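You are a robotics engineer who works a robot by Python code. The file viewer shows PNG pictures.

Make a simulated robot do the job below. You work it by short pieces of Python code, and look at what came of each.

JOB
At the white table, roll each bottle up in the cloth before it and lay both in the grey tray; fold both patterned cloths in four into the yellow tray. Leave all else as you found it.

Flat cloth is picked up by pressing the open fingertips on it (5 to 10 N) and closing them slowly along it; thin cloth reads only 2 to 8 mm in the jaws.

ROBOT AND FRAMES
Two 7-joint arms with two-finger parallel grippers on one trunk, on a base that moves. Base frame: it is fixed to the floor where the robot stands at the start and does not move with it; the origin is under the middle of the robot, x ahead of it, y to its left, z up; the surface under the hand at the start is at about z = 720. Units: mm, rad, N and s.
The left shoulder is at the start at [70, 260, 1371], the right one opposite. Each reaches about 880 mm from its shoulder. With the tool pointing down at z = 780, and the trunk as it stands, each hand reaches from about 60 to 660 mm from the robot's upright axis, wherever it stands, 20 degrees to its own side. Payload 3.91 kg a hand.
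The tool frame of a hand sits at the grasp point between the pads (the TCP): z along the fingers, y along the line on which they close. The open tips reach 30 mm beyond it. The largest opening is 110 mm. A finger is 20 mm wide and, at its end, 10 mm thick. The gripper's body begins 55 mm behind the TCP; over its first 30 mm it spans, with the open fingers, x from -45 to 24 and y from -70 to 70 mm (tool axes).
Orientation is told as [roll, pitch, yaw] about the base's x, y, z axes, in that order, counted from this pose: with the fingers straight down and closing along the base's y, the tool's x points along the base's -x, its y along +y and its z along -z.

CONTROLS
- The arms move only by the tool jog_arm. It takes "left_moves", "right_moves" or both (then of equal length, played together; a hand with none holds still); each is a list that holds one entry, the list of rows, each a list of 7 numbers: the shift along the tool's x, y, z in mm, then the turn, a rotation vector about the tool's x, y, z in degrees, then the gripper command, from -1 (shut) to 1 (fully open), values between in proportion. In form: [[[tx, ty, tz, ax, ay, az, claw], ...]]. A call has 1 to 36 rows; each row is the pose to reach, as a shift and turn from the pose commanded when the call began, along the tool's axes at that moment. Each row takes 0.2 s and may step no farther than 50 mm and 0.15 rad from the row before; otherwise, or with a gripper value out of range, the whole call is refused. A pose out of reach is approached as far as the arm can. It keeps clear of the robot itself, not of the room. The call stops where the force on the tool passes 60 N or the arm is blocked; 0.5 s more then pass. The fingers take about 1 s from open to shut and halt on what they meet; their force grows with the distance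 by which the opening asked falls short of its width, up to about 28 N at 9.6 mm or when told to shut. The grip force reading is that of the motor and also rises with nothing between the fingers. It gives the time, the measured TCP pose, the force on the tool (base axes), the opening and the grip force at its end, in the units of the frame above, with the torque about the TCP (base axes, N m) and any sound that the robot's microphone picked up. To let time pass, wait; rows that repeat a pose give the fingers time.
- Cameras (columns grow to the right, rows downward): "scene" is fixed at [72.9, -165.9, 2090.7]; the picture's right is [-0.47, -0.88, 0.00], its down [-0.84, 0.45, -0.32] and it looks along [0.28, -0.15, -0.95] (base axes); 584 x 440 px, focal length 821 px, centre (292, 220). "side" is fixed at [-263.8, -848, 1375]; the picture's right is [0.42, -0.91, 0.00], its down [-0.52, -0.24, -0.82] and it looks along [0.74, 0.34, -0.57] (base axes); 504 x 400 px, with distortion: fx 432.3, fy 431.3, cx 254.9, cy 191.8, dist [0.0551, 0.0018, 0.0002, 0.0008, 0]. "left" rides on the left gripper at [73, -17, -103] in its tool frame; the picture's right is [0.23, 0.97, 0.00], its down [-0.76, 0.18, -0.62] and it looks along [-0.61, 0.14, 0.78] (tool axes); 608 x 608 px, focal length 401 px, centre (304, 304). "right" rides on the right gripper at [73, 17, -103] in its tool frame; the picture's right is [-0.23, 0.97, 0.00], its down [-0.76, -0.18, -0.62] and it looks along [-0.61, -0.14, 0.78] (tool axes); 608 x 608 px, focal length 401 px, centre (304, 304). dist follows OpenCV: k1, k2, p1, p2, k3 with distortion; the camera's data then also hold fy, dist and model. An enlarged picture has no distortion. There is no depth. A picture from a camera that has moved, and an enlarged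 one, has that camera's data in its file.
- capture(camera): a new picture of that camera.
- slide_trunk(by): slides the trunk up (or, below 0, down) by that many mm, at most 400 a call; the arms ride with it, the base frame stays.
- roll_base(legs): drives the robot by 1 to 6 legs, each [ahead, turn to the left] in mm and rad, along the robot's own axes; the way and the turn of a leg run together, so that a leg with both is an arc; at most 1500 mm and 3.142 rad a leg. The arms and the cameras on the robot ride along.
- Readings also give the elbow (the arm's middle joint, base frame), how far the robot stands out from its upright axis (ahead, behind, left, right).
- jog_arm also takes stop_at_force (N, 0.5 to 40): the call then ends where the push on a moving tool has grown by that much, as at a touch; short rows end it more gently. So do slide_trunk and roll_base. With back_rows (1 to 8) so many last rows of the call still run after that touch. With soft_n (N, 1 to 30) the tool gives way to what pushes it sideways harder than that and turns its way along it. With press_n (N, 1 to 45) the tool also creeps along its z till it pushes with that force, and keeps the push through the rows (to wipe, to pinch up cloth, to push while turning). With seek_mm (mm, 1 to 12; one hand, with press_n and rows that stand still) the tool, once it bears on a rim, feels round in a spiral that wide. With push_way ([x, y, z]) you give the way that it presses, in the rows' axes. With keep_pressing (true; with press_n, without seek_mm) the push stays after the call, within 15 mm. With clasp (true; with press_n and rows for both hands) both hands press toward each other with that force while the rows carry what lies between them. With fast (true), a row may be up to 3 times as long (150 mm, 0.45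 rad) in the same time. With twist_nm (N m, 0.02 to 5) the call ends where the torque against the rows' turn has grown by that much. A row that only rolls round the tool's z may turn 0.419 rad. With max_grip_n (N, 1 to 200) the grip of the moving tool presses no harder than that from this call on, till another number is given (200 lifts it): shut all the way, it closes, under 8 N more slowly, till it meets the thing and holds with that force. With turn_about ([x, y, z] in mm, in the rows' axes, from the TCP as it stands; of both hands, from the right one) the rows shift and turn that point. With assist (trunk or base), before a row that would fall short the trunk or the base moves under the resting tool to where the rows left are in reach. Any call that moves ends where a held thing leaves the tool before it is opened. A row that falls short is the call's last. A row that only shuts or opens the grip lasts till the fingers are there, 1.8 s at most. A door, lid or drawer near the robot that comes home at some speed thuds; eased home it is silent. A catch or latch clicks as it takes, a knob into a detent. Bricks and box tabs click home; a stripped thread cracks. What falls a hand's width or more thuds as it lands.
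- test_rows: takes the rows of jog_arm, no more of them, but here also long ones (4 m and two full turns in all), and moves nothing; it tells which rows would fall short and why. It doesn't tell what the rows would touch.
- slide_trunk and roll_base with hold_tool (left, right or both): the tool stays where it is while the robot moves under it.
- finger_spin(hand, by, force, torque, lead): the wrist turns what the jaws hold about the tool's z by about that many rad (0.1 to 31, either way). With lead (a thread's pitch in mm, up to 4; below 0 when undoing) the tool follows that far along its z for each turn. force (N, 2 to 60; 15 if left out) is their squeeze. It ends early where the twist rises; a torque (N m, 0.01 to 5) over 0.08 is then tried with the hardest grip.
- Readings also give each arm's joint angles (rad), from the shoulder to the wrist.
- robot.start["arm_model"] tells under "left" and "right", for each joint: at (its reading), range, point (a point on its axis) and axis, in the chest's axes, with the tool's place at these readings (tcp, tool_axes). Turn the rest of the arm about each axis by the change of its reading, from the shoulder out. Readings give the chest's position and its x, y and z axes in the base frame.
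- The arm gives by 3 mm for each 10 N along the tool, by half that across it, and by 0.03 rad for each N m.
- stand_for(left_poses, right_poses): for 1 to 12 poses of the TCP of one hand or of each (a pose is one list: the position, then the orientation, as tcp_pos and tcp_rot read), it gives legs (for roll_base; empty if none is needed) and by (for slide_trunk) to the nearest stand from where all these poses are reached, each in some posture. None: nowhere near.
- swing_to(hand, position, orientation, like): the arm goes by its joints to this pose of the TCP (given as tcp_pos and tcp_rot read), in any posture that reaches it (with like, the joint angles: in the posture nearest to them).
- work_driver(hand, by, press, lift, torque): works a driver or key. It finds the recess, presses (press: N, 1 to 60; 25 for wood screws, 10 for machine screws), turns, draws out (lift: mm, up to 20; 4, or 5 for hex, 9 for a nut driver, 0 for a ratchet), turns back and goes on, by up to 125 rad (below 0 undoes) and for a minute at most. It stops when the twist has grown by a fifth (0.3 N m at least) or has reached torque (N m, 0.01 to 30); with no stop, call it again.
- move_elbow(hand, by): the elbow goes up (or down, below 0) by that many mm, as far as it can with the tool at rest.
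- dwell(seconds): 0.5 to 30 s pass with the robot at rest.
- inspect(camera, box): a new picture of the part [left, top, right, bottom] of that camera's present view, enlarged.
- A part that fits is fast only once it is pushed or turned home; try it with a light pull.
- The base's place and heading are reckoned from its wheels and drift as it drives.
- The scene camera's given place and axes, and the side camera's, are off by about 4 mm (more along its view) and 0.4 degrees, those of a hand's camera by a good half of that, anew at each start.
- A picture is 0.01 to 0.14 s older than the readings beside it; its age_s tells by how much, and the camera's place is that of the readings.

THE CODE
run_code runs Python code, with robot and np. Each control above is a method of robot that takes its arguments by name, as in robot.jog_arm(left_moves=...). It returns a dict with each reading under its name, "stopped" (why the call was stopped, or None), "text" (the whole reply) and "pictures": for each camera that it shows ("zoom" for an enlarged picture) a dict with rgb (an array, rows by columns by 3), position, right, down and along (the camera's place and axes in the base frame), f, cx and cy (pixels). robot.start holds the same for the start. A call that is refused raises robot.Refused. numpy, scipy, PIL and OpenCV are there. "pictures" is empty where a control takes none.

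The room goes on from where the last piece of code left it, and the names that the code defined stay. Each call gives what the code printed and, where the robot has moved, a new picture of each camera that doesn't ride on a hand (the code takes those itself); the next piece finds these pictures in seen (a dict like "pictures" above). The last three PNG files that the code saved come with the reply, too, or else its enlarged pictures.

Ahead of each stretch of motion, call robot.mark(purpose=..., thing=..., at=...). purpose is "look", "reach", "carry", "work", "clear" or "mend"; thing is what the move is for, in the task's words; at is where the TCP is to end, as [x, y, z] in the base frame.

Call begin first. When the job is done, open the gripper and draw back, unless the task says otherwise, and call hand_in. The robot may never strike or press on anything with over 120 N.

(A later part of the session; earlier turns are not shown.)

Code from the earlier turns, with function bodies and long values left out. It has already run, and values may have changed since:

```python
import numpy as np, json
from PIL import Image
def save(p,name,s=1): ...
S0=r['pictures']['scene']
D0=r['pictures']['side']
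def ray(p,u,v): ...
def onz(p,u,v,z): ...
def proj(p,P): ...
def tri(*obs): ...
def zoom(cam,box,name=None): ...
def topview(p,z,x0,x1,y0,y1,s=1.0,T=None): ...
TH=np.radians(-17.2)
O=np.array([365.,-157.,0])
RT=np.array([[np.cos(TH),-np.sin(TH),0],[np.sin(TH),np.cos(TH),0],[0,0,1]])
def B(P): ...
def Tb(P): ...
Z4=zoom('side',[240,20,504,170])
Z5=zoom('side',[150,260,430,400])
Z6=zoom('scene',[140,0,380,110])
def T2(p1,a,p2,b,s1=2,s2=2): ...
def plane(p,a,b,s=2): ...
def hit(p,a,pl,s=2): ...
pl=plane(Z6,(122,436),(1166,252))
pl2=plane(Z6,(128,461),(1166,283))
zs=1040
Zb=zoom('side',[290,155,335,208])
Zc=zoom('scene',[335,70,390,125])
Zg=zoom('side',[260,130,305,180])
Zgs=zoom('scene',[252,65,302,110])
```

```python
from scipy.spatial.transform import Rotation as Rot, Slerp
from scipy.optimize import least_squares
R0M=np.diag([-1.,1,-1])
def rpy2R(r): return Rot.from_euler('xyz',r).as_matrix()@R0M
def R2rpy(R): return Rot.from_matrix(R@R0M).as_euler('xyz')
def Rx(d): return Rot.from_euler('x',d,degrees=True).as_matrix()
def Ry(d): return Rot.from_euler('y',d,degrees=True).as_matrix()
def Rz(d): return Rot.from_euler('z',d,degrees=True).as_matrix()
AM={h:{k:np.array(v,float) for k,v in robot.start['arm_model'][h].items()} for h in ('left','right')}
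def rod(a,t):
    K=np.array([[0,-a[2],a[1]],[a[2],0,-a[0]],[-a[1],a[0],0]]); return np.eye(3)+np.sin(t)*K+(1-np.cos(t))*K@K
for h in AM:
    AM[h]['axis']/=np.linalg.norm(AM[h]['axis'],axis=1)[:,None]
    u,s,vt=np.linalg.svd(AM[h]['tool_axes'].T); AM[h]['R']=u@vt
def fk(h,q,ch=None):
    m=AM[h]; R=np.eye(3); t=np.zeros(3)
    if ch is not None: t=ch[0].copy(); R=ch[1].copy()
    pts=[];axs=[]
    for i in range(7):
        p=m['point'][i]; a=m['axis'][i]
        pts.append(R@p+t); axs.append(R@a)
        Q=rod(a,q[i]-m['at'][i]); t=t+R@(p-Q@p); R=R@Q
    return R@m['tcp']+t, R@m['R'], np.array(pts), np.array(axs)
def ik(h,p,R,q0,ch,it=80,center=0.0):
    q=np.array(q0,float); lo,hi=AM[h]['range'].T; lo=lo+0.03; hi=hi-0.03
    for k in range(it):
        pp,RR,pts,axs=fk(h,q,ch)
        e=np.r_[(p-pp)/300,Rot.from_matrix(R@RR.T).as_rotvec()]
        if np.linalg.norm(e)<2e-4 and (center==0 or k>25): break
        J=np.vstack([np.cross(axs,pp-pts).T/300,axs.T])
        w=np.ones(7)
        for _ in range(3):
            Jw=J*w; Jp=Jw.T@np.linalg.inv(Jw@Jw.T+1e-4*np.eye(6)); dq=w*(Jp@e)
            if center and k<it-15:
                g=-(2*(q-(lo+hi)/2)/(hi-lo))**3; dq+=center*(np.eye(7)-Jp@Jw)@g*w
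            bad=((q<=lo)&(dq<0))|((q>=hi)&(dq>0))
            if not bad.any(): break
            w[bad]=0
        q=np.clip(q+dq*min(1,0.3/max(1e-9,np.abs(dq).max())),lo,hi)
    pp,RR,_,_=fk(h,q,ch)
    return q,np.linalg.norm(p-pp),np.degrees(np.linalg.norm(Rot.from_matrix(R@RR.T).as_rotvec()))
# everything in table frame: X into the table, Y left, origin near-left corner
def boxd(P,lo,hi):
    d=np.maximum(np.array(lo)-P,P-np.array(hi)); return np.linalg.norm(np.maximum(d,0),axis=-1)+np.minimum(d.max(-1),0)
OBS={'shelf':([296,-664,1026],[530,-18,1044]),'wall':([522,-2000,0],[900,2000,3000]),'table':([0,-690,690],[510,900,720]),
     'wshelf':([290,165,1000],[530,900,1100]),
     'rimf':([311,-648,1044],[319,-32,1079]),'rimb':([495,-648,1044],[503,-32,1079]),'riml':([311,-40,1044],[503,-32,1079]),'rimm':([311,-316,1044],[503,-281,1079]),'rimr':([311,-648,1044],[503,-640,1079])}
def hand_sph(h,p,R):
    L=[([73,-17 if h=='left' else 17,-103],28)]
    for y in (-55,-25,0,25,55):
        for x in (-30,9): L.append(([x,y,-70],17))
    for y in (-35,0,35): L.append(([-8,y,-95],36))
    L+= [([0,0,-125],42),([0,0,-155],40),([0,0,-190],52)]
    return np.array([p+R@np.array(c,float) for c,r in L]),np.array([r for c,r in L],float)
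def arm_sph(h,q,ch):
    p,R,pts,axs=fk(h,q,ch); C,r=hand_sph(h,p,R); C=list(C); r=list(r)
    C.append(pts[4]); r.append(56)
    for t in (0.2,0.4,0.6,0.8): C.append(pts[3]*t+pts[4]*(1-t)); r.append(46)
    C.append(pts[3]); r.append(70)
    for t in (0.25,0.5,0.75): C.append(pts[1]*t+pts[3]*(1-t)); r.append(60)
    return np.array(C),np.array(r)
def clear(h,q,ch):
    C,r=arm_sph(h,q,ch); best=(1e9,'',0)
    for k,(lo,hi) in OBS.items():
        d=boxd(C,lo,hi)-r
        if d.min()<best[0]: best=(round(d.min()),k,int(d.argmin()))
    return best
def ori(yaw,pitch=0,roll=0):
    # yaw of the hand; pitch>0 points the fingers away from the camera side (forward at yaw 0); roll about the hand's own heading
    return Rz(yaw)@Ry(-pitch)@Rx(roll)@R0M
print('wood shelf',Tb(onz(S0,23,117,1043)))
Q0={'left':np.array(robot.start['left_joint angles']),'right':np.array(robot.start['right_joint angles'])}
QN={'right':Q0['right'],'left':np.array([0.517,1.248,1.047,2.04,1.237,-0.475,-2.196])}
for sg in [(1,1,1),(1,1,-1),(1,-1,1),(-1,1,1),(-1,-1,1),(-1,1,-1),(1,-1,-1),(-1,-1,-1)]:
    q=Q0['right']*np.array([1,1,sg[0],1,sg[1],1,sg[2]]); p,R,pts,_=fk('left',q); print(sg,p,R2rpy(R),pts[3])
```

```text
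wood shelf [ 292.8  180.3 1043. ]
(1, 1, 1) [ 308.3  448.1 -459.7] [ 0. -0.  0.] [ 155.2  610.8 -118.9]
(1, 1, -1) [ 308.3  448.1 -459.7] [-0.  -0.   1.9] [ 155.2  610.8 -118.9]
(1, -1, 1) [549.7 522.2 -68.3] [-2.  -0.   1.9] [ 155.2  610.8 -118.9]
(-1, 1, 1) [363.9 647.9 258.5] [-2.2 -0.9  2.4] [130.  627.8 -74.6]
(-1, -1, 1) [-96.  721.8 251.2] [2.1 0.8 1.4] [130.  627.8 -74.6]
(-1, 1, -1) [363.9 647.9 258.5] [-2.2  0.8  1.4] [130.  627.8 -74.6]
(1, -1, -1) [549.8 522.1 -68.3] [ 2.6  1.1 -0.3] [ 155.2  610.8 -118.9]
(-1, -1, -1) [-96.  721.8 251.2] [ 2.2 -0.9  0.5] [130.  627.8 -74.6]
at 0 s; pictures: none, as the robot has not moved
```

```python
QN['left']=Q0['right'].copy()
def chest(X,Y,hd,z): return (np.array([X,Y,z],float),Rz(hd))
def key_poses():
    K=[]
    K.append(('gpick','left',[425,-193,778],ori(-43,52)))
    K.append(('glay','left',[130,-110,752],ori(-90,-38)))
    K.append(('bpick','left',[362,-335,778],ori(-77,52)))
    K.append(('blay','left',[130,-325,752],ori(-90,-38)))
    for nm,yc in (('r',-100),('b',-314)):
        for x in (60,270):
            K.append((nm+'L%d'%x,'left',[x,yc+62,750],ori(-90)))
            K.append((nm+'R%d'%x,'right',[x,yc-62,750],ori(90)))
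    K.append(('tray1','left',[425,-160,1080],ori(-90,0,-10)))
    K.append(('tray2','left',[355,-160,1080],ori(-90)))
    for x in (55,280):
        K.append(('cL%d'%x,'left',[x,-465,750],ori(-90)))
        K.append(('cR%d'%x,'right',[x,-645,750],ori(90)))
    K.append(('crump','right',[400,-560,770],ori(0,25)))
    K.append(('ytray','right',[440,-560,1090],ori(0,20)))
    return K
def evalstand(ch,K,verbose=True):
    out=[]
    for nm,h,p,R in K:
        q,ep,er=ik(h,np.array(p,float),R,QN[h],ch,it=70,center=0.1)
        c=clear(h,q,ch)
        out.append((nm,ep,er,c,q))
        if verbose: print('  %-7s %-5s err %.0f %.1f'%(nm,h,ep,er),c,np.round(q,2).tolist(),fk(h,q,ch)[2][3].round())
    return out
for st in [(-315,-330,0,1200),(-315,-230,0,1200),(-315,-300,0,1130)]:
    print(st); evalstand(chest(*st),key_poses())
```

```text
(-315, -330, 0, 1200)
  gpick   left  err 0 0.0 (35, 'shelf', 17) [0.92, 0.33, -0.99, 0.89, -0.58, -0.11, 0.8] [ 56.  30. 992.]
  glay    left  err 0 0.0 (52, 'table', 9) [1.45, -0.06, -2.37, 1.54, -1.44, -0.06, 1.66] [ 126. -113. 1131.]
  bpick   left  err 0 0.0 (12, 'shelf', 17) [1.11, 0.07, -1.34, 0.56, -0.76, 0.37, 0.59] [  97.  -72. 1036.]
  blay    left  err 38 8.8 (65, 'table', 1) [1.41, -0.37, -2.26, 1.21, -1.44, 0.1, 1.61] [  91. -229. 1126.]
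  rL60    left  err 0 0.0 (83, 'table', 10) [1.18, 0.8, -1.75, 2.05, -1.27, -0.46, 1.2] [  15.  182. 1085.]
  rR60    right err 15 3.0 (82, 'table', 10) [1.08, -0.37, -1.61, 1.12, -1.44, -0.47, 1.46] [  55. -424. 1038.]
  rL270   left  err 0 0.0 (-35, 'shelf', 17) [1.24, 0.5, -1.59, 1.12, -1.28, -0.18, 0.6] [  84.   83. 1087.]
  rR270   right err 138 22.5 (-21, 'shelf', 17) [1.17, -0.37, -0.39, 0.06, -1.04, -1.27, 0.26] [  87. -441. 1092.]
  bL60    left  err 0 0.0 (83, 'table', 10) [1.31, 0.16, -1.95, 1.89, -1.25, -0.37, 1.72] [ 118.  -38. 1093.]
  bR60    right err 0 0.0 (83, 'table', 2) [1.31, 0.07, -1.94, 1.82, -1.25, -0.35, 1.74] [ 119. -589. 1092.]
  bL270   left  err 0 0.0 (-36, 'shelf', 17) [1.28, 0.03, -1.71, 0.89, -1.28, -0.13, 0.86] [ 117.  -91. 1088.]
  bR270   right err 0 0.0 (-35, 'shelf', 17) [1.28, -0.07, -1.72, 0.78, -1.28, -0.12, 0.85] [ 113. -534. 1088.]
  tray1   left  err 101 17.8 (66, 'rimf', 4) [1.92, -0.15, -2.54, 0.5, -1.13, 1.37, 0.84] [ 113. -143. 1302.]
  tray2   left  err 0 0.0 (55, 'rimf', 4) [2.01, -0.01, -2.37, 0.83, -1.28, 0.85, 0.78] [ 106.  -95. 1341.]
  cL55    left  err 0 0.0 (83, 'table', 10) [1.15, -0.37, -1.73, 1.19, -1.42, -0.36, 1.56] [  64. -235. 1056.]
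  cR55    right err 0 0.0 (83, 'table', 10) [1.13, 0.88, -1.7, 2.06, -1.27, -0.46, 1.13] [  -7. -861. 1084.]
  cL280   left  err 58 9.3 (23, 'shelf', 17) [1.51, -0.37, -2.54, 0.88, -0.55, 0.46, 1.58] [  99. -223. 1152.]
  cR280   right err 0 0.0 (-42, 'shelf', 17) [1.24, 0.51, -1.57, 1.03, -1.28, -0.17, 0.5] [  82. -746. 1087.]
  crump   right err 0 0.0 (-25, 'shelf', 17) [1.02, 0.32, -0.97, 0.9, -0.96, -0.74, 1.6] [  76. -686. 1023.]
  ytray   right err 0 0.0 (57, 'rimf', 0) [1.85, 0.13, -1.81, 0.54, -1.38, 0.18, 2.01] [ 121. -609. 1298.]
(-315, -230, 0, 1200)
  gpick   left  err 0 0.0 (36, 'table', 0) [0.94, 0.15, -1.05, 0.81, -0.5, -0.2, 0.83] [ 70.  61. 991.]
  glay    left  err 0 0.0 (52, 'table', 9) [1.43, -0.32, -2.41, 1.3, -1.44, 0.13, 1.64] [ 101. -108. 1127.]
  bpick   left  err 0 0.0 (24, 'shelf', 17) [1.17, -0.19, -1.91, 0.34, -0.3, 0.61, 1.16] [  87.  -71. 1048.]
  blay    left  err 80 18.0 (76, 'table', 1) [1.37, -0.37, -2.1, 1.16, -1.44, -0.01, 1.58] [  88. -132. 1118.]
  rL60    left  err 0 0.0 (83, 'table', 10) [1.28, 0.49, -1.91, 2.04, -1.25, -0.44, 1.52] [  84.  184. 1090.]
  rR60    right err 0 0.0 (83, 'table', 2) [1.28, -0.21, -1.9, 1.5, -1.29, -0.27, 1.72] [ 100. -381. 1086.]
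  rL270   left  err 0 0.0 (-37, 'shelf', 17) [1.27, 0.3, -1.66, 1.1, -1.28, -0.17, 0.78] [ 108.  114. 1088.]
  rR270   right err 95 16.6 (24, 'shelf', 17) [1.46, -0.37, -2.52, 0.81, -0.95, 0.72, 1.38] [  96. -336. 1136.]
  bL60    left  err 0 0.0 (83, 'table', 10) [1.3, -0.1, -1.92, 1.65, -1.27, -0.29, 1.75] [ 112.  -36. 1089.]
  bR60    right err 0 0.0 (83, 'table', 2) [1.3, 0.35, -1.94, 1.99, -1.24, -0.42, 1.62] [ 104. -594. 1092.]
  bL270   left  err 0 0.0 (-15, 'shelf', 17) [1.31, -0.35, -2.05, 0.46, -1.17, 0.22, 0.91] [  86. -124. 1097.]
  bR270   right err 0 0.0 (-37, 'shelf', 17) [1.28, 0.2, -1.68, 1.04, -1.28, -0.16, 0.83] [ 115. -535. 1088.]
  tray1   left  err 101 19.2 (75, 'rimf', 0) [1.97, -0.19, -2.54, 0.64, -0.56, 1.39, 1.49] [ 104.  -59. 1320.]
  tray2   left  err 2 0.2 (54, 'rimf', 4) [1.99, -0.26, -2.54, 0.66, -1.15, 1.08, 0.95] [  96.  -83. 1323.]
  cL55    left  err 123 12.4 (6, 'table', 9) [0.88, -0.37, -1.43, 0.83, -1.44, -0.58, 1.26] [  20. -135.  985.]
  cR55    right err 0 0.0 (83, 'table', 10) [0.92, 1.12, -1.4, 1.95, -1.27, -0.41, 0.74] [ -88. -817. 1087.]
  cL280   left  err 210 31.8 (-19, 'shelf', 17) [1.17, -0.37, -0.31, 0.06, -0.98, -1.37, 0.35] [  88. -116. 1091.]
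  cR280   right err 0 0.0 (-40, 'shelf', 17) [1.2, 0.62, -1.46, 0.87, -1.29, -0.16, 0.21] [  60. -684. 1085.]
  crump   right err 0 0.0 (-27, 'shelf', 17) [1.01, 0.47, -0.94, 0.87, -0.95, -0.62, 1.48] [  60. -640. 1031.]
  ytray   right err 0 0.0 (57, 'rimf', 0) [1.85, 0.27, -1.86, 0.5, -1.36, 0.24, 1.83] [ 115. -562. 1296.]
(-315, -300, 0, 1130)
  gpick   left  err 0 0.0 (36, 'table', 0) [0.98, 0.35, -0.96, 1.08, -0.68, -0.27, 0.94] [ 67.  66. 941.]
  glay    left  err 0 0.0 (52, 'table', 9) [1.63, -0.12, -2.35, 1.68, -1.44, 0.1, 1.75] [ 128. -107. 1128.]
  bpick   left  err 0 0.0 (20, 'shelf', 17) [1.14, 0.11, -1.19, 0.79, -0.87, 0.17, 0.68] [105. -27. 984.]
  blay    left  err 48 10.9 (68, 'table', 9) [1.6, -0.37, -2.19, 1.37, -1.44, 0.22, 1.69] [  99. -200. 1121.]
  rL60    left  err 0 0.0 (83, 'table', 10) [1.47, 0.71, -1.93, 2.23, -1.27, -0.32, 1.49] [  59.  184. 1088.]
  rR60    right err 2 0.3 (83, 'table', 2) [1.35, -0.37, -1.74, 1.36, -1.44, -0.18, 1.74] [  87. -394. 1051.]
  rL270   left  err 0 0.0 (-30, 'shelf', 17) [1.45, 0.48, -1.78, 1.31, -1.29, -0.03, 0.83] [ 101.  110. 1083.]
  rR270   right err 52 8.7 (24, 'shelf', 17) [1.69, -0.37, -2.54, 1.02, -0.5, 0.53, 1.7] [ 102. -406. 1145.]
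  bL60    left  err 0 0.0 (83, 'table', 10) [1.52, 0.06, -1.96, 1.99, -1.23, -0.2, 1.91] [ 133.  -46. 1099.]
  bR60    right err 0 0.0 (83, 'table', 2) [1.52, 0.13, -1.98, 2.05, -1.22, -0.23, 1.89] [ 133. -582. 1100.]
  bL270   left  err 0 0.0 (-26, 'shelf', 17) [1.46, -0.01, -1.83, 1.03, -1.29, 0.04, 1.06] [ 130.  -75. 1080.]
  bR270   right err 0 0.0 (-27, 'shelf', 17) [1.46, 0.06, -1.83, 1.11, -1.29, 0.02, 1.06] [ 131. -554. 1082.]
  tray1   left  err 98 15.3 (48, 'rimf', 4) [2.05, -0.17, -2.54, 0.59, -1.19, 1.37, 0.85] [  96. -119. 1277.]
  tray2   left  err 19 2.6 (51, 'rimf', 4) [2.19, -0.08, -2.54, 0.93, -1.04, 1.11, 1.02] [  76.  -89. 1326.]
  cL55    left  err 16 3.0 (82, 'table', 10) [1.32, -0.37, -1.69, 1.34, -1.44, -0.23, 1.71] [  84. -205. 1040.]
  cR55    right err 0 0.0 (83, 'table', 2) [1.38, 0.99, -1.8, 2.21, -1.32, -0.31, 1.19] [ -16. -858. 1079.]
  cL280   left  err 69 11.3 (21, 'shelf', 17) [1.68, -0.37, -2.54, 1.0, -0.46, 0.53, 1.71] [ 102. -193. 1141.]
  cR280   right err 0 0.0 (-39, 'shelf', 17) [1.42, 0.6, -1.72, 1.2, -1.31, -0.03, 0.6] [  80. -750. 1078.]
  crump   right err 0 0.0 (-35, 'shelf', 17) [1.18, 0.43, -1.12, 1.04, -1.16, -0.62, 1.87] [  89. -693. 1008.]
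  ytray   right err 0 0.0 (57, 'rimf', 0) [2.02, 0.08, -2.33, 0.53, -1.23, 0.69, 2.11] [ 105. -567. 1277.]
at 0 s; pictures: none, as the robot has not moved
```

```python
def KP_roll(yc,pick):
    K=[pick,('lay','left',[130,yc-10,752],ori(-90,-35))]
    for x in (60,270):
        K.append(('L%d'%x,'left',[x,yc+75,748],ori(-90,38)))
        K.append(('R%d'%x,'right',[x,yc-75,748],ori(90,38)))
    K.append(('bundle','left',[130,yc,752],ori(-90,0)))
    return K
gp=('gpick','left',[425,-193,778],ori(-43,55)); bp=('bpick','left',[362,-335,778],ori(-77,55))
for st in [(-310,-300,15,1170),(-310,-200,0,1170),(-310,-200,8,1170)]:
    print('red',st); evalstand(chest(*st),KP_roll(-100,gp))
for st in [(-310,-300,0,1170),(-310,-300,-8,1170),(-310,-200,-15,1170)]:
    print('blue',st); evalstand(chest(*st),KP_roll(-314,bp))
r=robot.test_rows(right_moves=[[[0,0,-50,0,0,0,1],[0,0,-100,0,0,0,1]]]); print(r)
```

```text
red (-310, -300, 15, 1170)
  gpick   left  err 0 0.0 (29, 'table', 0) [1.17, -0.17, -1.64, 0.34, -0.35, 0.33, 1.15] [  41.  -35. 1025.]
  lay     left  err 1 0.4 (56, 'table', 1) [1.5, -0.37, -2.34, 1.3, -1.44, 0.04, 1.43] [  61.  -94. 1123.]
  L60     left  err 0 0.0 (36, 'table', 0) [0.95, 0.76, -1.34, 1.75, -1.05, 0.08, 0.57] [-135.  263. 1004.]
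  R60     right err 0 0.0 (36, 'table', 0) [0.75, 0.37, -1.27, 1.95, -0.96, -0.68, 1.23] [  98. -575.  910.]
  L270    left  err 0 0.0 (36, 'table', 0) [1.32, 0.16, -1.95, 0.6, -0.88, 0.82, 0.4] [  33.   93. 1065.]
  R270    right err 0 0.0 (20, 'shelf', 17) [0.99, 0.32, -1.2, 1.25, -0.95, -0.18, 0.85] [ 151. -540.  976.]
  bundle  left  err 0 0.0 (85, 'table', 2) [1.4, 0.17, -1.88, 1.6, -1.24, -0.17, 1.16] [  39.  100. 1098.]
red (-310, -200, 0, 1170)
  gpick   left  err 0 0.0 (29, 'table', 0) [0.94, 0.15, -1.04, 0.93, -0.47, -0.27, 0.86] [ 74.  91. 959.]
  lay     left  err 0 0.0 (55, 'table', 9) [1.5, -0.34, -2.34, 1.37, -1.44, 0.17, 1.68] [ 107.  -86. 1125.]
  L60     left  err 0 0.0 (36, 'table', 0) [0.7, 0.89, -1.18, 2.06, -0.95, -0.19, 0.81] [-63. 337. 979.]
  R60     right err 0 0.0 (36, 'table', 0) [0.82, 0.38, -1.34, 1.92, -0.99, -0.48, 1.08] [  29. -573.  927.]
  L270    left  err 0 0.0 (2, 'wshelf', 17) [1.08, 0.56, -1.33, 1.19, -1.05, 0.21, 0.52] [  61.  235. 1018.]
  R270    right err 0 0.0 (16, 'shelf', 17) [1.07, 0.16, -1.3, 1.04, -1.01, -0.0, 0.66] [  96. -492.  997.]
  bundle  left  err 0 0.0 (85, 'table', 10) [1.41, 0.23, -1.91, 1.78, -1.24, -0.23, 1.54] [ 128.  119. 1098.]
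red (-310, -200, 8, 1170)
  gpick   left  err 0 0.0 (29, 'table', 0) [1.04, -0.11, -1.12, 0.57, -0.47, -0.1, 0.79] [ 58.  46. 992.]
  lay     left  err 19 4.6 (61, 'table', 1) [1.5, -0.37, -2.27, 1.33, -1.44, 0.09, 1.56] [  83.  -43. 1125.]
  L60     left  err 0 0.0 (36, 'table', 0) [0.84, 0.72, -1.28, 1.94, -1.0, -0.14, 0.79] [-79. 326. 975.]
  R60     right err 0 0.0 (36, 'table', 0) [0.74, 0.52, -1.27, 2.04, -0.96, -0.55, 1.13] [  54. -576.  924.]
  L270    left  err 0 0.0 (5, 'wshelf', 17) [1.16, 0.31, -1.42, 0.93, -1.08, 0.29, 0.41] [  49.  201. 1028.]
  R270    right err 0 0.0 (17, 'shelf', 17) [1.01, 0.38, -1.24, 1.28, -0.98, -0.07, 0.77] [ 120. -517.  986.]
  bundle  left  err 0 0.0 (85, 'table', 10) [1.41, 0.07, -1.9, 1.62, -1.24, -0.18, 1.41] [  92.  116. 1098.]
blue (-310, -300, 0, 1170)
  bpick   left  err 0 0.0 (26, 'shelf', 17) [1.08, 0.09, -1.22, 0.69, -0.79, 0.26, 0.6] [ 100.  -36. 1002.]
  lay     left  err 41 9.4 (69, 'table', 1) [1.48, -0.37, -2.19, 1.28, -1.44, 0.13, 1.65] [ 100. -200. 1122.]
  L60     left  err 0 0.0 (36, 'table', 0) [0.78, 0.61, -1.28, 2.03, -0.97, -0.39, 0.99] [ -3. 152. 943.]
  R60     right err 0 0.0 (36, 'table', 0) [0.76, 0.68, -1.26, 2.04, -0.97, -0.34, 0.95] [ -17. -775.  951.]
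  L270    left  err 0 0.0 (15, 'shelf', 17) [1.07, 0.35, -1.31, 1.17, -1.02, 0.07, 0.64] [  84.   63. 1002.]
  R270    right err 0 0.0 (15, 'shelf', 17) [1.07, 0.41, -1.31, 1.19, -1.03, 0.1, 0.62] [  79. -683. 1005.]
  bundle  left  err 0 0.0 (85, 'table', 10) [1.39, -0.06, -1.89, 1.52, -1.26, -0.16, 1.59] [ 128.  -93. 1094.]
blue (-310, -300, -8, 1170)
  bpick   left  err 0 0.0 (29, 'table', 0) [0.97, 0.33, -1.08, 1.01, -0.78, 0.11, 0.68] [117.   2. 976.]
  lay     left  err 16 3.6 (61, 'table', 9) [1.49, -0.37, -2.29, 1.26, -1.44, 0.25, 1.74] [ 111. -257. 1123.]
  L60     left  err 0 0.0 (36, 'table', 0) [0.67, 0.76, -1.2, 2.14, -0.92, -0.44, 1.02] [ 18. 158. 945.]
  R60     right err 0 0.0 (36, 'table', 0) [0.86, 0.53, -1.34, 1.92, -1.0, -0.28, 0.92] [ -38. -766.  953.]
  L270    left  err 0 0.0 (16, 'shelf', 17) [0.99, 0.57, -1.24, 1.38, -0.99, 0.01, 0.73] [103.  86. 995.]
  R270    right err 0 0.0 (13, 'shelf', 17) [1.14, 0.17, -1.38, 0.92, -1.06, 0.18, 0.5] [  61. -649. 1017.]
  bundle  left  err 0 0.0 (71, 'shelf', 22) [1.4, 0.1, -1.9, 1.69, -1.25, -0.21, 1.73] [ 165.  -97. 1097.]
blue (-310, -200, -15, 1170)
  bpick   left  err 0 0.0 (29, 'table', 0) [0.94, 0.3, -1.04, 1.04, -0.71, -0.02, 0.74] [144.  37. 964.]
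  lay     left  err 36 7.7 (68, 'table', 9) [1.48, -0.37, -2.23, 1.14, -1.44, 0.29, 1.75] [ 112. -209. 1120.]
  L60     left  err 0 0.0 (36, 'table', 0) [0.67, 0.61, -1.22, 2.11, -0.93, -0.62, 1.17] [ 80. 163. 921.]
  R60     right err 0 0.0 (36, 'table', 0) [0.93, 0.61, -1.36, 1.82, -1.03, -0.07, 0.73] [-100. -722.  980.]
  L270    left  err 0 0.0 (18, 'shelf', 17) [0.95, 0.53, -1.19, 1.42, -0.96, -0.13, 0.85] [142. 120. 980.]
  R270    right err 0 0.0 (10, 'shelf', 17) [1.26, 0.07, -1.67, 0.63, -1.03, 0.54, 0.35] [  39. -559. 1050.]
  bundle  left  err 0 0.0 (62, 'shelf', 22) [1.39, -0.02, -1.87, 1.51, -1.27, -0.17, 1.79] [ 173.  -97. 1092.]
{'stopped': None, 'text': 'every row is in reach', 'every row is in reach': '', 'pictures': {}}
at 0 s; pictures: scene, side
```

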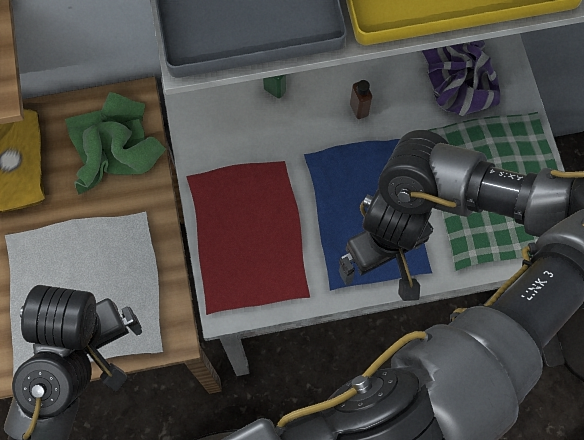

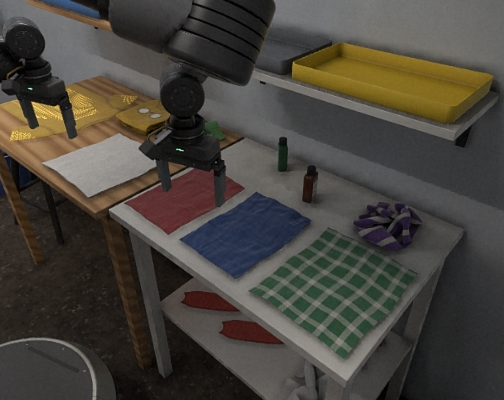

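```python
Z7=zoom('side',[0,300,130,400]); save(Z7,'z1.png',2)
ring=[(0,693),(70,679),(130,690),(170,725),(190,770),(190,798)]
for z in (200,250,300,350,400,450,500):
    P=np.array([onz(D0,a/2,b/2,z) for a,b in ring]); print(z,np.hypot(P[:,0]-3.7,P[:,1]).round())
def KP_all():
    K=[('gpick','left',[418,-187,784],ori(-43,66)),('glay','left',[130,-105,752],ori(-90,-24)),
       ('bpick','left',[361,-328,784],ori(-77,66)),('blay','left',[130,-320,752],ori(-90,-24))]
    for nm,yc,hw in (('r',-100,70),('b',-314,70),('c',-555,105)):
        for x in (60,275):
            K.append((nm+'L%d'%x,'left',[x,yc+hw,748],ori(-90,38)))
            K.append((nm+'R%d'%x,'right',[x,yc-hw,748],ori(90,38)))
    K.append(('crump','right',[400,-560,770],ori(20,40)))
    return K
KT=[('tray1','left',[412,-145,1078],ori(-90,15,-20)),('tray1b','left',[412,-145,1078],ori(-90,15,20)),('tray2','left',[358,-145,1078],ori(-90,15)),('ytray','right',[450,-560,1080],ori(0,35)),('ytray2','right',[450,-400,1080],ori(0,35))]
for st in [(-305,-330,0,1130),(-305,-360,0,1130),(-305,-330,-5,1130)]:
    print(st); evalstand(chest(*st),KP_all()); evalstand(chest(*st[:3],1330),KT)
```

```text
200 [275. 269. 255. 238. 232. 227.]
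250 [229. 231. 230. 229. 236. 238.]
300 [183. 196. 211. 227. 247. 253.]
350 [140. 167. 200. 231. 261. 272.]
400 [102. 148. 198. 242. 280. 293.]
450 [ 77. 143. 205. 259. 302. 317.]
500 [ 80. 152. 222. 281. 326. 343.]
(-305, -330, 0, 1130)
  gpick   left  err 0 0.0 (11, 'table', 0) [0.8, 0.47, -0.86, 1.25, -0.48, -0.12, 0.83] [ 29.  81. 903.]
  glay    left  err 0 0.0 (67, 'table', 9) [1.64, 0.17, -2.23, 1.91, -1.35, -0.09, 1.71] [ 142.  -28. 1137.]
  bpick   left  err 0 0.0 (11, 'table', 0) [1.02, 0.26, -1.1, 0.95, -0.75, 0.32, 0.64] [ 89.   2. 946.]
  blay    left  err 0 0.0 (67, 'table', 9) [1.59, -0.36, -2.16, 1.39, -1.4, 0.2, 1.71] [ 110. -227. 1120.]
  rL60    left  err 0 0.0 (36, 'table', 0) [0.67, 1.2, -1.06, 2.05, -0.96, 0.1, 0.66] [-122.  274. 1013.]
  rR60    right err 0 0.0 (36, 'table', 0) [0.97, 0.03, -1.44, 1.72, -1.0, -0.53, 1.29] [  80. -569.  919.]
  rL275   left  err 0 0.0 (13, 'wshelf', 17) [1.19, 0.75, -1.41, 1.15, -1.13, 0.42, 0.38] [  43.  166. 1024.]
  rR275   right err 0 0.0 (14, 'shelf', 17) [1.19, -0.17, -1.38, 0.74, -0.97, 0.04, 0.75] [ 108. -495.  999.]
  bL60    left  err 0 0.0 (36, 'table', 0) [0.88, 0.69, -1.3, 2.16, -1.0, -0.34, 1.12] [  9. 149. 937.]
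  bR60    right err 0 0.0 (36, 'table', 0) [0.9, 0.6, -1.33, 2.13, -1.01, -0.39, 1.17] [  27. -780.  931.]
  bL275   left  err 0 0.0 (13, 'shelf', 17) [1.14, 0.44, -1.32, 1.29, -1.05, 0.1, 0.72] [ 90.  64. 988.]
  bR275   right err 0 0.0 (13, 'shelf', 17) [1.13, 0.37, -1.32, 1.27, -1.05, 0.07, 0.75] [  97. -700.  984.]
  cL60    left  err 0 0.0 (36, 'table', 0) [0.97, 0.13, -1.43, 1.83, -1.01, -0.52, 1.31] [ 79. -52. 918.]
  cR60    right err 0 0.0 (63, 'table', 10) [0.65, 1.25, -1.05, 2.0, -0.96, 0.17, 0.59] [-135. -941. 1026.]
  cL275   left  err 0 0.0 (14, 'shelf', 17) [1.17, -0.05, -1.34, 0.9, -1.0, -0.01, 0.77] [ 114. -118.  988.]
  cR275   right err 0 0.0 (63, 'table', 2) [1.21, 0.77, -1.44, 1.07, -1.15, 0.48, 0.3] [  41. -831. 1031.]
  crump   right err 0 0.0 (22, 'shelf', 17) [0.94, 0.55, -0.93, 1.34, -0.86, -0.62, 1.38] [  48. -766.  948.]
  tray1   left  err 74 14.9 (40, 'wall', 16) [1.67, -0.02, -2.54, 0.43, -0.72, 1.5, 1.03] [ 144.  -93. 1344.]
  tray1b  left  err 0 0.0 (28, 'rimf', 2) [1.52, 0.4, -1.5, 1.09, -1.17, -0.09, 0.7] [ 125.   48. 1316.]
  tray2   left  err 0 0.0 (48, 'rimf', 2) [1.66, 0.3, -1.79, 0.95, -1.29, 0.39, 0.7] [ 134.   13. 1356.]
  ytray   right err 0 0.0 (17, 'rimf', 0) [1.36, 0.41, -1.19, 1.11, -1.17, -0.63, 1.99] [ 118. -715. 1267.]
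  ytray2  right err 0 0.0 (17, 'rimf', 0) [1.4, 0.06, -1.23, 0.87, -1.16, -0.72, 2.09] [ 141. -583. 1277.]
(-305, -360, 0, 1130)
  gpick   left  err 0 0.0 (11, 'table', 0) [0.8, 0.52, -0.86, 1.24, -0.49, -0.07, 0.84] [ 24.  68. 909.]
  glay    left  err 0 0.0 (67, 'table', 9) [1.64, 0.25, -2.24, 1.94, -1.35, -0.13, 1.67] [ 138.  -28. 1137.]
  bpick   left  err 0 0.0 (11, 'table', 0) [1.02, 0.32, -1.11, 0.98, -0.76, 0.36, 0.64] [ 85.  -6. 948.]
  blay    left  err 0 0.0 (67, 'table', 9) [1.6, -0.28, -2.16, 1.5, -1.39, 0.16, 1.75] [ 121. -230. 1125.]
  rL60    left  err 0 0.0 (36, 'table', 0) [0.65, 1.25, -1.05, 2.0, -0.96, 0.17, 0.59] [-135.  251. 1025.]
  rR60    right err 0 0.0 (36, 'table', 0) [0.97, -0.05, -1.44, 1.63, -0.99, -0.54, 1.27] [  77. -569.  920.]
  rL275   left  err 0 0.0 (17, 'wshelf', 17) [1.21, 0.77, -1.44, 1.07, -1.15, 0.47, 0.3] [  41.  141. 1031.]
  rR275   right err 0 0.0 (13, 'shelf', 17) [1.23, -0.29, -1.47, 0.57, -0.92, 0.14, 0.76] [  99. -483. 1013.]
  bL60    left  err 0 0.0 (36, 'table', 0) [0.85, 0.77, -1.27, 2.17, -1.0, -0.29, 1.07] [-10. 144. 944.]
  bR60    right err 0 0.0 (36, 'table', 0) [0.92, 0.52, -1.36, 2.1, -1.01, -0.42, 1.21] [  41. -781.  926.]
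  bL275   left  err 0 0.0 (13, 'shelf', 17) [1.14, 0.5, -1.33, 1.3, -1.06, 0.14, 0.69] [ 83.  54. 992.]
  bR275   right err 0 0.0 (14, 'shelf', 17) [1.13, 0.31, -1.31, 1.23, -1.05, 0.04, 0.76] [ 103. -707.  981.]
  cL60    left  err 0 0.0 (36, 'table', 0) [0.96, 0.21, -1.42, 1.9, -1.02, -0.51, 1.3] [ 76. -52. 918.]
  cR60    right err 0 0.0 (63, 'table', 10) [0.67, 1.2, -1.06, 2.05, -0.96, 0.1, 0.66] [-123. -963. 1013.]
  cL275   left  err 0 0.0 (15, 'shelf', 17) [1.15, 0.03, -1.32, 1.0, -1.02, -0.02, 0.77] [ 114. -117.  983.]
  cR275   right err 0 0.0 (63, 'table', 2) [1.19, 0.75, -1.41, 1.14, -1.13, 0.42, 0.37] [  43. -856. 1025.]
  crump   right err 0 0.0 (22, 'shelf', 17) [0.95, 0.5, -0.94, 1.34, -0.86, -0.67, 1.41] [  56. -778.  944.]
  tray1   left  err 63 12.4 (46, 'wall', 16) [1.72, 0.06, -2.54, 0.58, -0.69, 1.36, 1.02] [ 143.  -93. 1359.]
  tray1b  left  err 0 0.0 (28, 'rimf', 2) [1.51, 0.45, -1.47, 1.09, -1.18, -0.08, 0.65] [ 119.   37. 1313.]
  tray2   left  err 0 0.0 (48, 'rimf', 2) [1.66, 0.35, -1.8, 0.95, -1.3, 0.4, 0.65] [ 130.    1. 1356.]
  ytray   right err 0 0.0 (17, 'rimf', 0) [1.38, 0.35, -1.22, 1.09, -1.17, -0.65, 2.04] [ 125. -724. 1270.]
  ytray2  right err 0 0.0 (17, 'rimf', 0) [1.41, -0.02, -1.24, 0.78, -1.13, -0.72, 2.07] [ 140. -583. 1281.]
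(-305, -330, -5, 1130)
  gpick   left  err 0 0.0 (11, 'table', 0) [0.73, 0.6, -0.83, 1.36, -0.44, -0.15, 0.89] [ 37.  96. 902.]
  glay    left  err 0 0.0 (67, 'table', 9) [1.64, 0.27, -2.25, 2.0, -1.35, -0.12, 1.79] [ 164.  -30. 1136.]
  bpick   left  err 0 0.0 (11, 'table', 0) [0.95, 0.4, -1.04, 1.12, -0.72, 0.26, 0.7] [ 98.  21. 934.]
  blay    left  err 0 0.0 (67, 'table', 9) [1.6, -0.26, -2.16, 1.51, -1.38, 0.18, 1.82] [ 135. -230. 1125.]
  rL60    left  err 0 0.0 (36, 'table', 0) [0.51, 1.33, -0.98, 2.11, -0.85, 0.1, 0.66] [-111.  277. 1037.]
  rR60    right err 0 0.0 (36, 'table', 0) [0.98, -0.06, -1.46, 1.64, -1.0, -0.49, 1.24] [  59. -569.  923.]
  rL275   left  err 0 0.0 (12, 'wshelf', 17) [1.12, 0.9, -1.33, 1.27, -1.11, 0.39, 0.42] [  46.  180. 1023.]
  rR275   right err 0 0.0 (16, 'shelf', 17) [1.27, -0.35, -1.69, 0.54, -0.84, 0.33, 0.86] [  83. -465. 1026.]
  bL60    left  err 0 0.0 (36, 'table', 0) [0.8, 0.79, -1.25, 2.23, -0.98, -0.38, 1.14] [ 22. 152. 938.]
  bR60    right err 0 0.0 (36, 'table', 0) [0.95, 0.51, -1.37, 2.06, -1.02, -0.34, 1.14] [  11. -777.  933.]
  bL275   left  err 0 0.0 (14, 'shelf', 17) [1.09, 0.58, -1.28, 1.42, -1.03, 0.07, 0.78] [102.  78. 984.]
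  bR275   right err 0 0.0 (13, 'shelf', 17) [1.17, 0.23, -1.35, 1.12, -1.07, 0.11, 0.68] [  84. -683.  990.]
  cL60    left  err 0 0.0 (36, 'table', 0) [0.95, 0.21, -1.41, 1.91, -1.01, -0.57, 1.36] [ 99. -54. 915.]
  cR60    right err 0 0.0 (63, 'table', 10) [0.81, 1.13, -1.15, 1.94, -1.04, 0.17, 0.58] [-143. -936. 1010.]
  cL275   left  err 0 0.0 (16, 'shelf', 17) [1.12, 0.09, -1.28, 1.07, -1.01, -0.09, 0.83] [ 133. -101.  974.]
  cR275   right err 0 0.0 (63, 'table', 2) [1.27, 0.6, -1.53, 0.91, -1.17, 0.54, 0.23] [  41. -809. 1035.]
  crump   right err 0 0.0 (25, 'shelf', 17) [1.0, 0.42, -0.97, 1.22, -0.84, -0.6, 1.31] [  38. -751.  951.]
  tray1   left  err 57 11.1 (30, 'wall', 16) [1.75, 0.15, -2.54, 0.68, -0.64, 1.33, 1.11] [ 165.  -71. 1372.]
  tray1b  left  err 0 0.0 (28, 'rimf', 2) [1.51, 0.55, -1.47, 1.24, -1.19, -0.13, 0.77] [ 139.   66. 1312.]
  tray2   left  err 0 0.0 (48, 'rimf', 2) [1.66, 0.48, -1.76, 1.14, -1.28, 0.32, 0.79] [ 148.   39. 1356.]
  ytray   right err 0 0.0 (17, 'rimf', 0) [1.38, 0.26, -1.2, 0.95, -1.11, -0.61, 1.88] [ 103. -697. 1271.]
  ytray2  right err 0 0.0 (17, 'rimf', 0) [1.42, -0.1, -1.24, 0.67, -1.06, -0.68, 1.93] [ 117. -561. 1284.]
at 0 s; pictures: z1.png
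```

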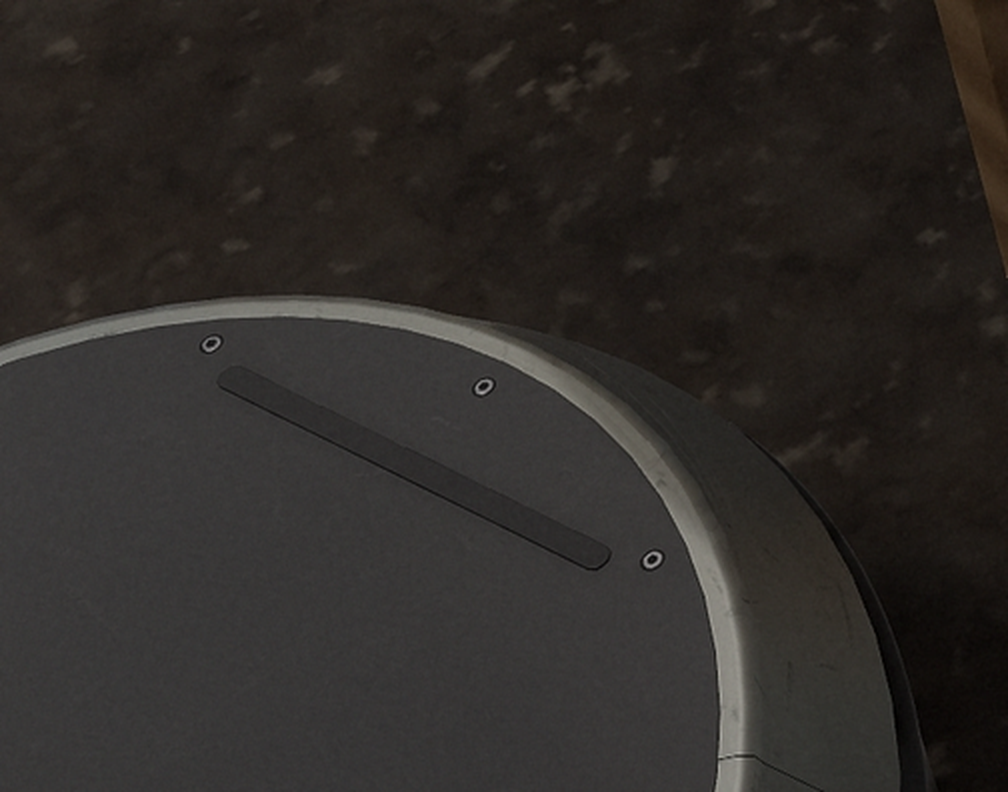

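```python
def show(r):
    print('stopped:',r.get('stopped'),'| clock',r.get('clock'))
    for h in ('left','right'):
        if h+'_tcp_pos' in r:
            print(h,'T',Tb(r[h+'_tcp_pos']),'F',np.array(r[h+'_force'])@RT,'w',r[h+'_gripper_width'],'gf',r[h+'_finger_force'],'q',r[h+'_joint angles'])
goal=B([-308,-345,0]); cur=np.array([3.7,-0.5,0]); d=goal-cur; hd=np.arctan2(d[1],d[0]); print(goal,np.degrees(hd),np.linalg.norm(d))
robot.mark(purpose='reach',thing='green bottle on the white table',at=B([75,-359,922]).round().tolist())
r=robot.roll_base(legs=[[0,float(hd+0.001)],[float(np.linalg.norm(d)),0]])
print(r['text']); LAST=r
a=robot.capture(camera='left')['pictures']['left']; b=robot.capture(camera='right')['pictures']['right']
Image.fromarray(np.hstack([a['rgb'],b['rgb']])).save('hands.png')
```

```text
[ -31.2 -395.5    0. ] -95.05579255221372 396.53573461778416
clock: 7.0
left_tcp_pos: [-110.2, -773.5, 921.7]
left_tcp_rot: [0.0, 0.0, -1.693]
left_force: [-0.3, -0.5, 0.2]
left_wrist_torque: [0.06, -0.03, -0.01]
left_gripper_width: 110.0
left_finger_force: 0.2
left_joint angles: [0.227, -0.127, -0.782, 1.744, 0.169, -1.998, 0.635]
left_elbow: [119.0, -588.0, 1013.0]
right_tcp_pos: [-531.6, -642.7, 911.1]
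right_tcp_rot: [-0.002, 0.0, -1.695]
right_force: [0.0, 0.1, -0.2]
right_wrist_torque: [-0.02, 0.01, 0.01]
right_gripper_width: 110.0
right_finger_force: 0.1
right_joint angles: [0.517, 1.248, -1.045, 2.04, -1.237, -0.475, 2.196]
right_elbow: [-673.0, -470.0, 1252.0]
trunk travel left (down, up): [-881.0, 59.0]
robot x, y, heading: [-49.5, -391.9, -1.692]
stands out: [440.0, 280.0, 320.0, 690.0]
chest position: [-49.0, -391.8, 1371.0]
chest axes: [[-0.1226, -0.9925, -0.0011], [0.9925, -0.1226, 0.0003], [-0.0004, -0.001, 1.0]]
at 7 s; pictures: scene, side, hands.png
```

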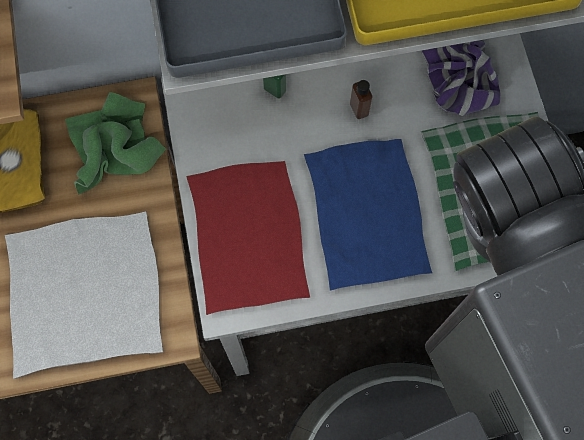

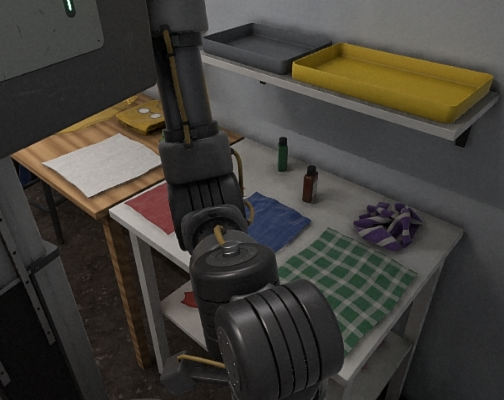

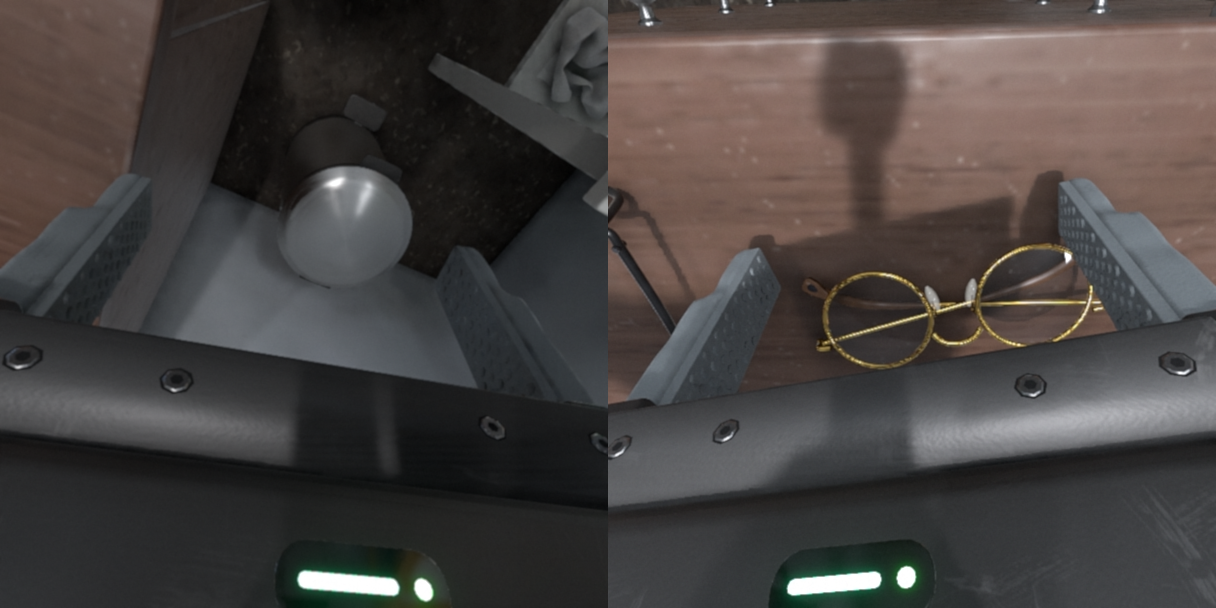

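```python
show(LAST); print('base',Tb([-49.5,-391.9,0]))
HL,HR=a,b
save(HL,'z1.png',1.6); save(HR,'z2.png',1.6)
for z in (830,850,865):
    print(z,'front edge',Tb(onz(HR,20,44,z)),Tb(onz(HR,590,28,z)),'specs',np.linalg.norm(onz(HR,213,320,z+10)-onz(HR,487,295,z+10)).round(), 'side edge(left cam)',Tb(onz(HL,128,172,z)),Tb(onz(HL,158,2,z)))
for nm,uv in dict(wall1=(215,183),wall2=(440,277),wall3=(575,165),leg=(435,62),dres1=(268,3),dres2=(212,180),pedal=(365,110)).items(): print(nm,Tb(onz(HL,*uv,0)))
S1=seen['scene']; D1=seen['side']
Z8=zoom('scene',[290,330,500,440]); save(Z8,'z3.png',1.5)
```

```text
stopped: None | clock 7.0
left T [-271.6 -729.4  921.7] F [-0.1 -0.6  0.2] w 110.0 gf 0.2 q [0.227, -0.127, -0.782, 1.744, 0.169, -1.998, 0.635]
right T [-712.9 -729.1  911.1] F [-0.   0.1 -0.2] w 110.0 gf 0.1 q [0.517, 1.248, -1.045, 2.04, -1.237, -0.475, 2.196]
base [-326.5 -347.     0. ]
830 front edge [-820.7 -667.2  830. ] [-602.7 -673.4  830. ] specs 153.0 side edge(left cam) [-352.6 -759.8  830. ] [-351.7 -686.6  830. ]
850 front edge [-808.6 -665.8  850. ] [-614.3 -671.4  850. ] specs 135.0 side edge(left cam) [-347.4 -749.5  850. ] [-346.5 -683.8  850. ]
865 front edge [-799.6 -664.8  865. ] [-623.  -669.9  865. ] specs 122.0 side edge(left cam) [-343.5 -741.7  865. ] [-342.7 -681.7  865. ]
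wall1 [ -355.6 -1126.9     0. ]
wall2 [  364.7 -1142.5     0. ]
wall3 [ 476.7 -716.     0. ]
leg [  15.7 -667.3    0. ]
dres1 [-358.3 -715.3    0. ]
dres2 [ -365.  -1122.1     0. ]
pedal [ -78.8 -814.4    0. ]
at 7 s; pictures: z1.png, z2.png, z3.png
```

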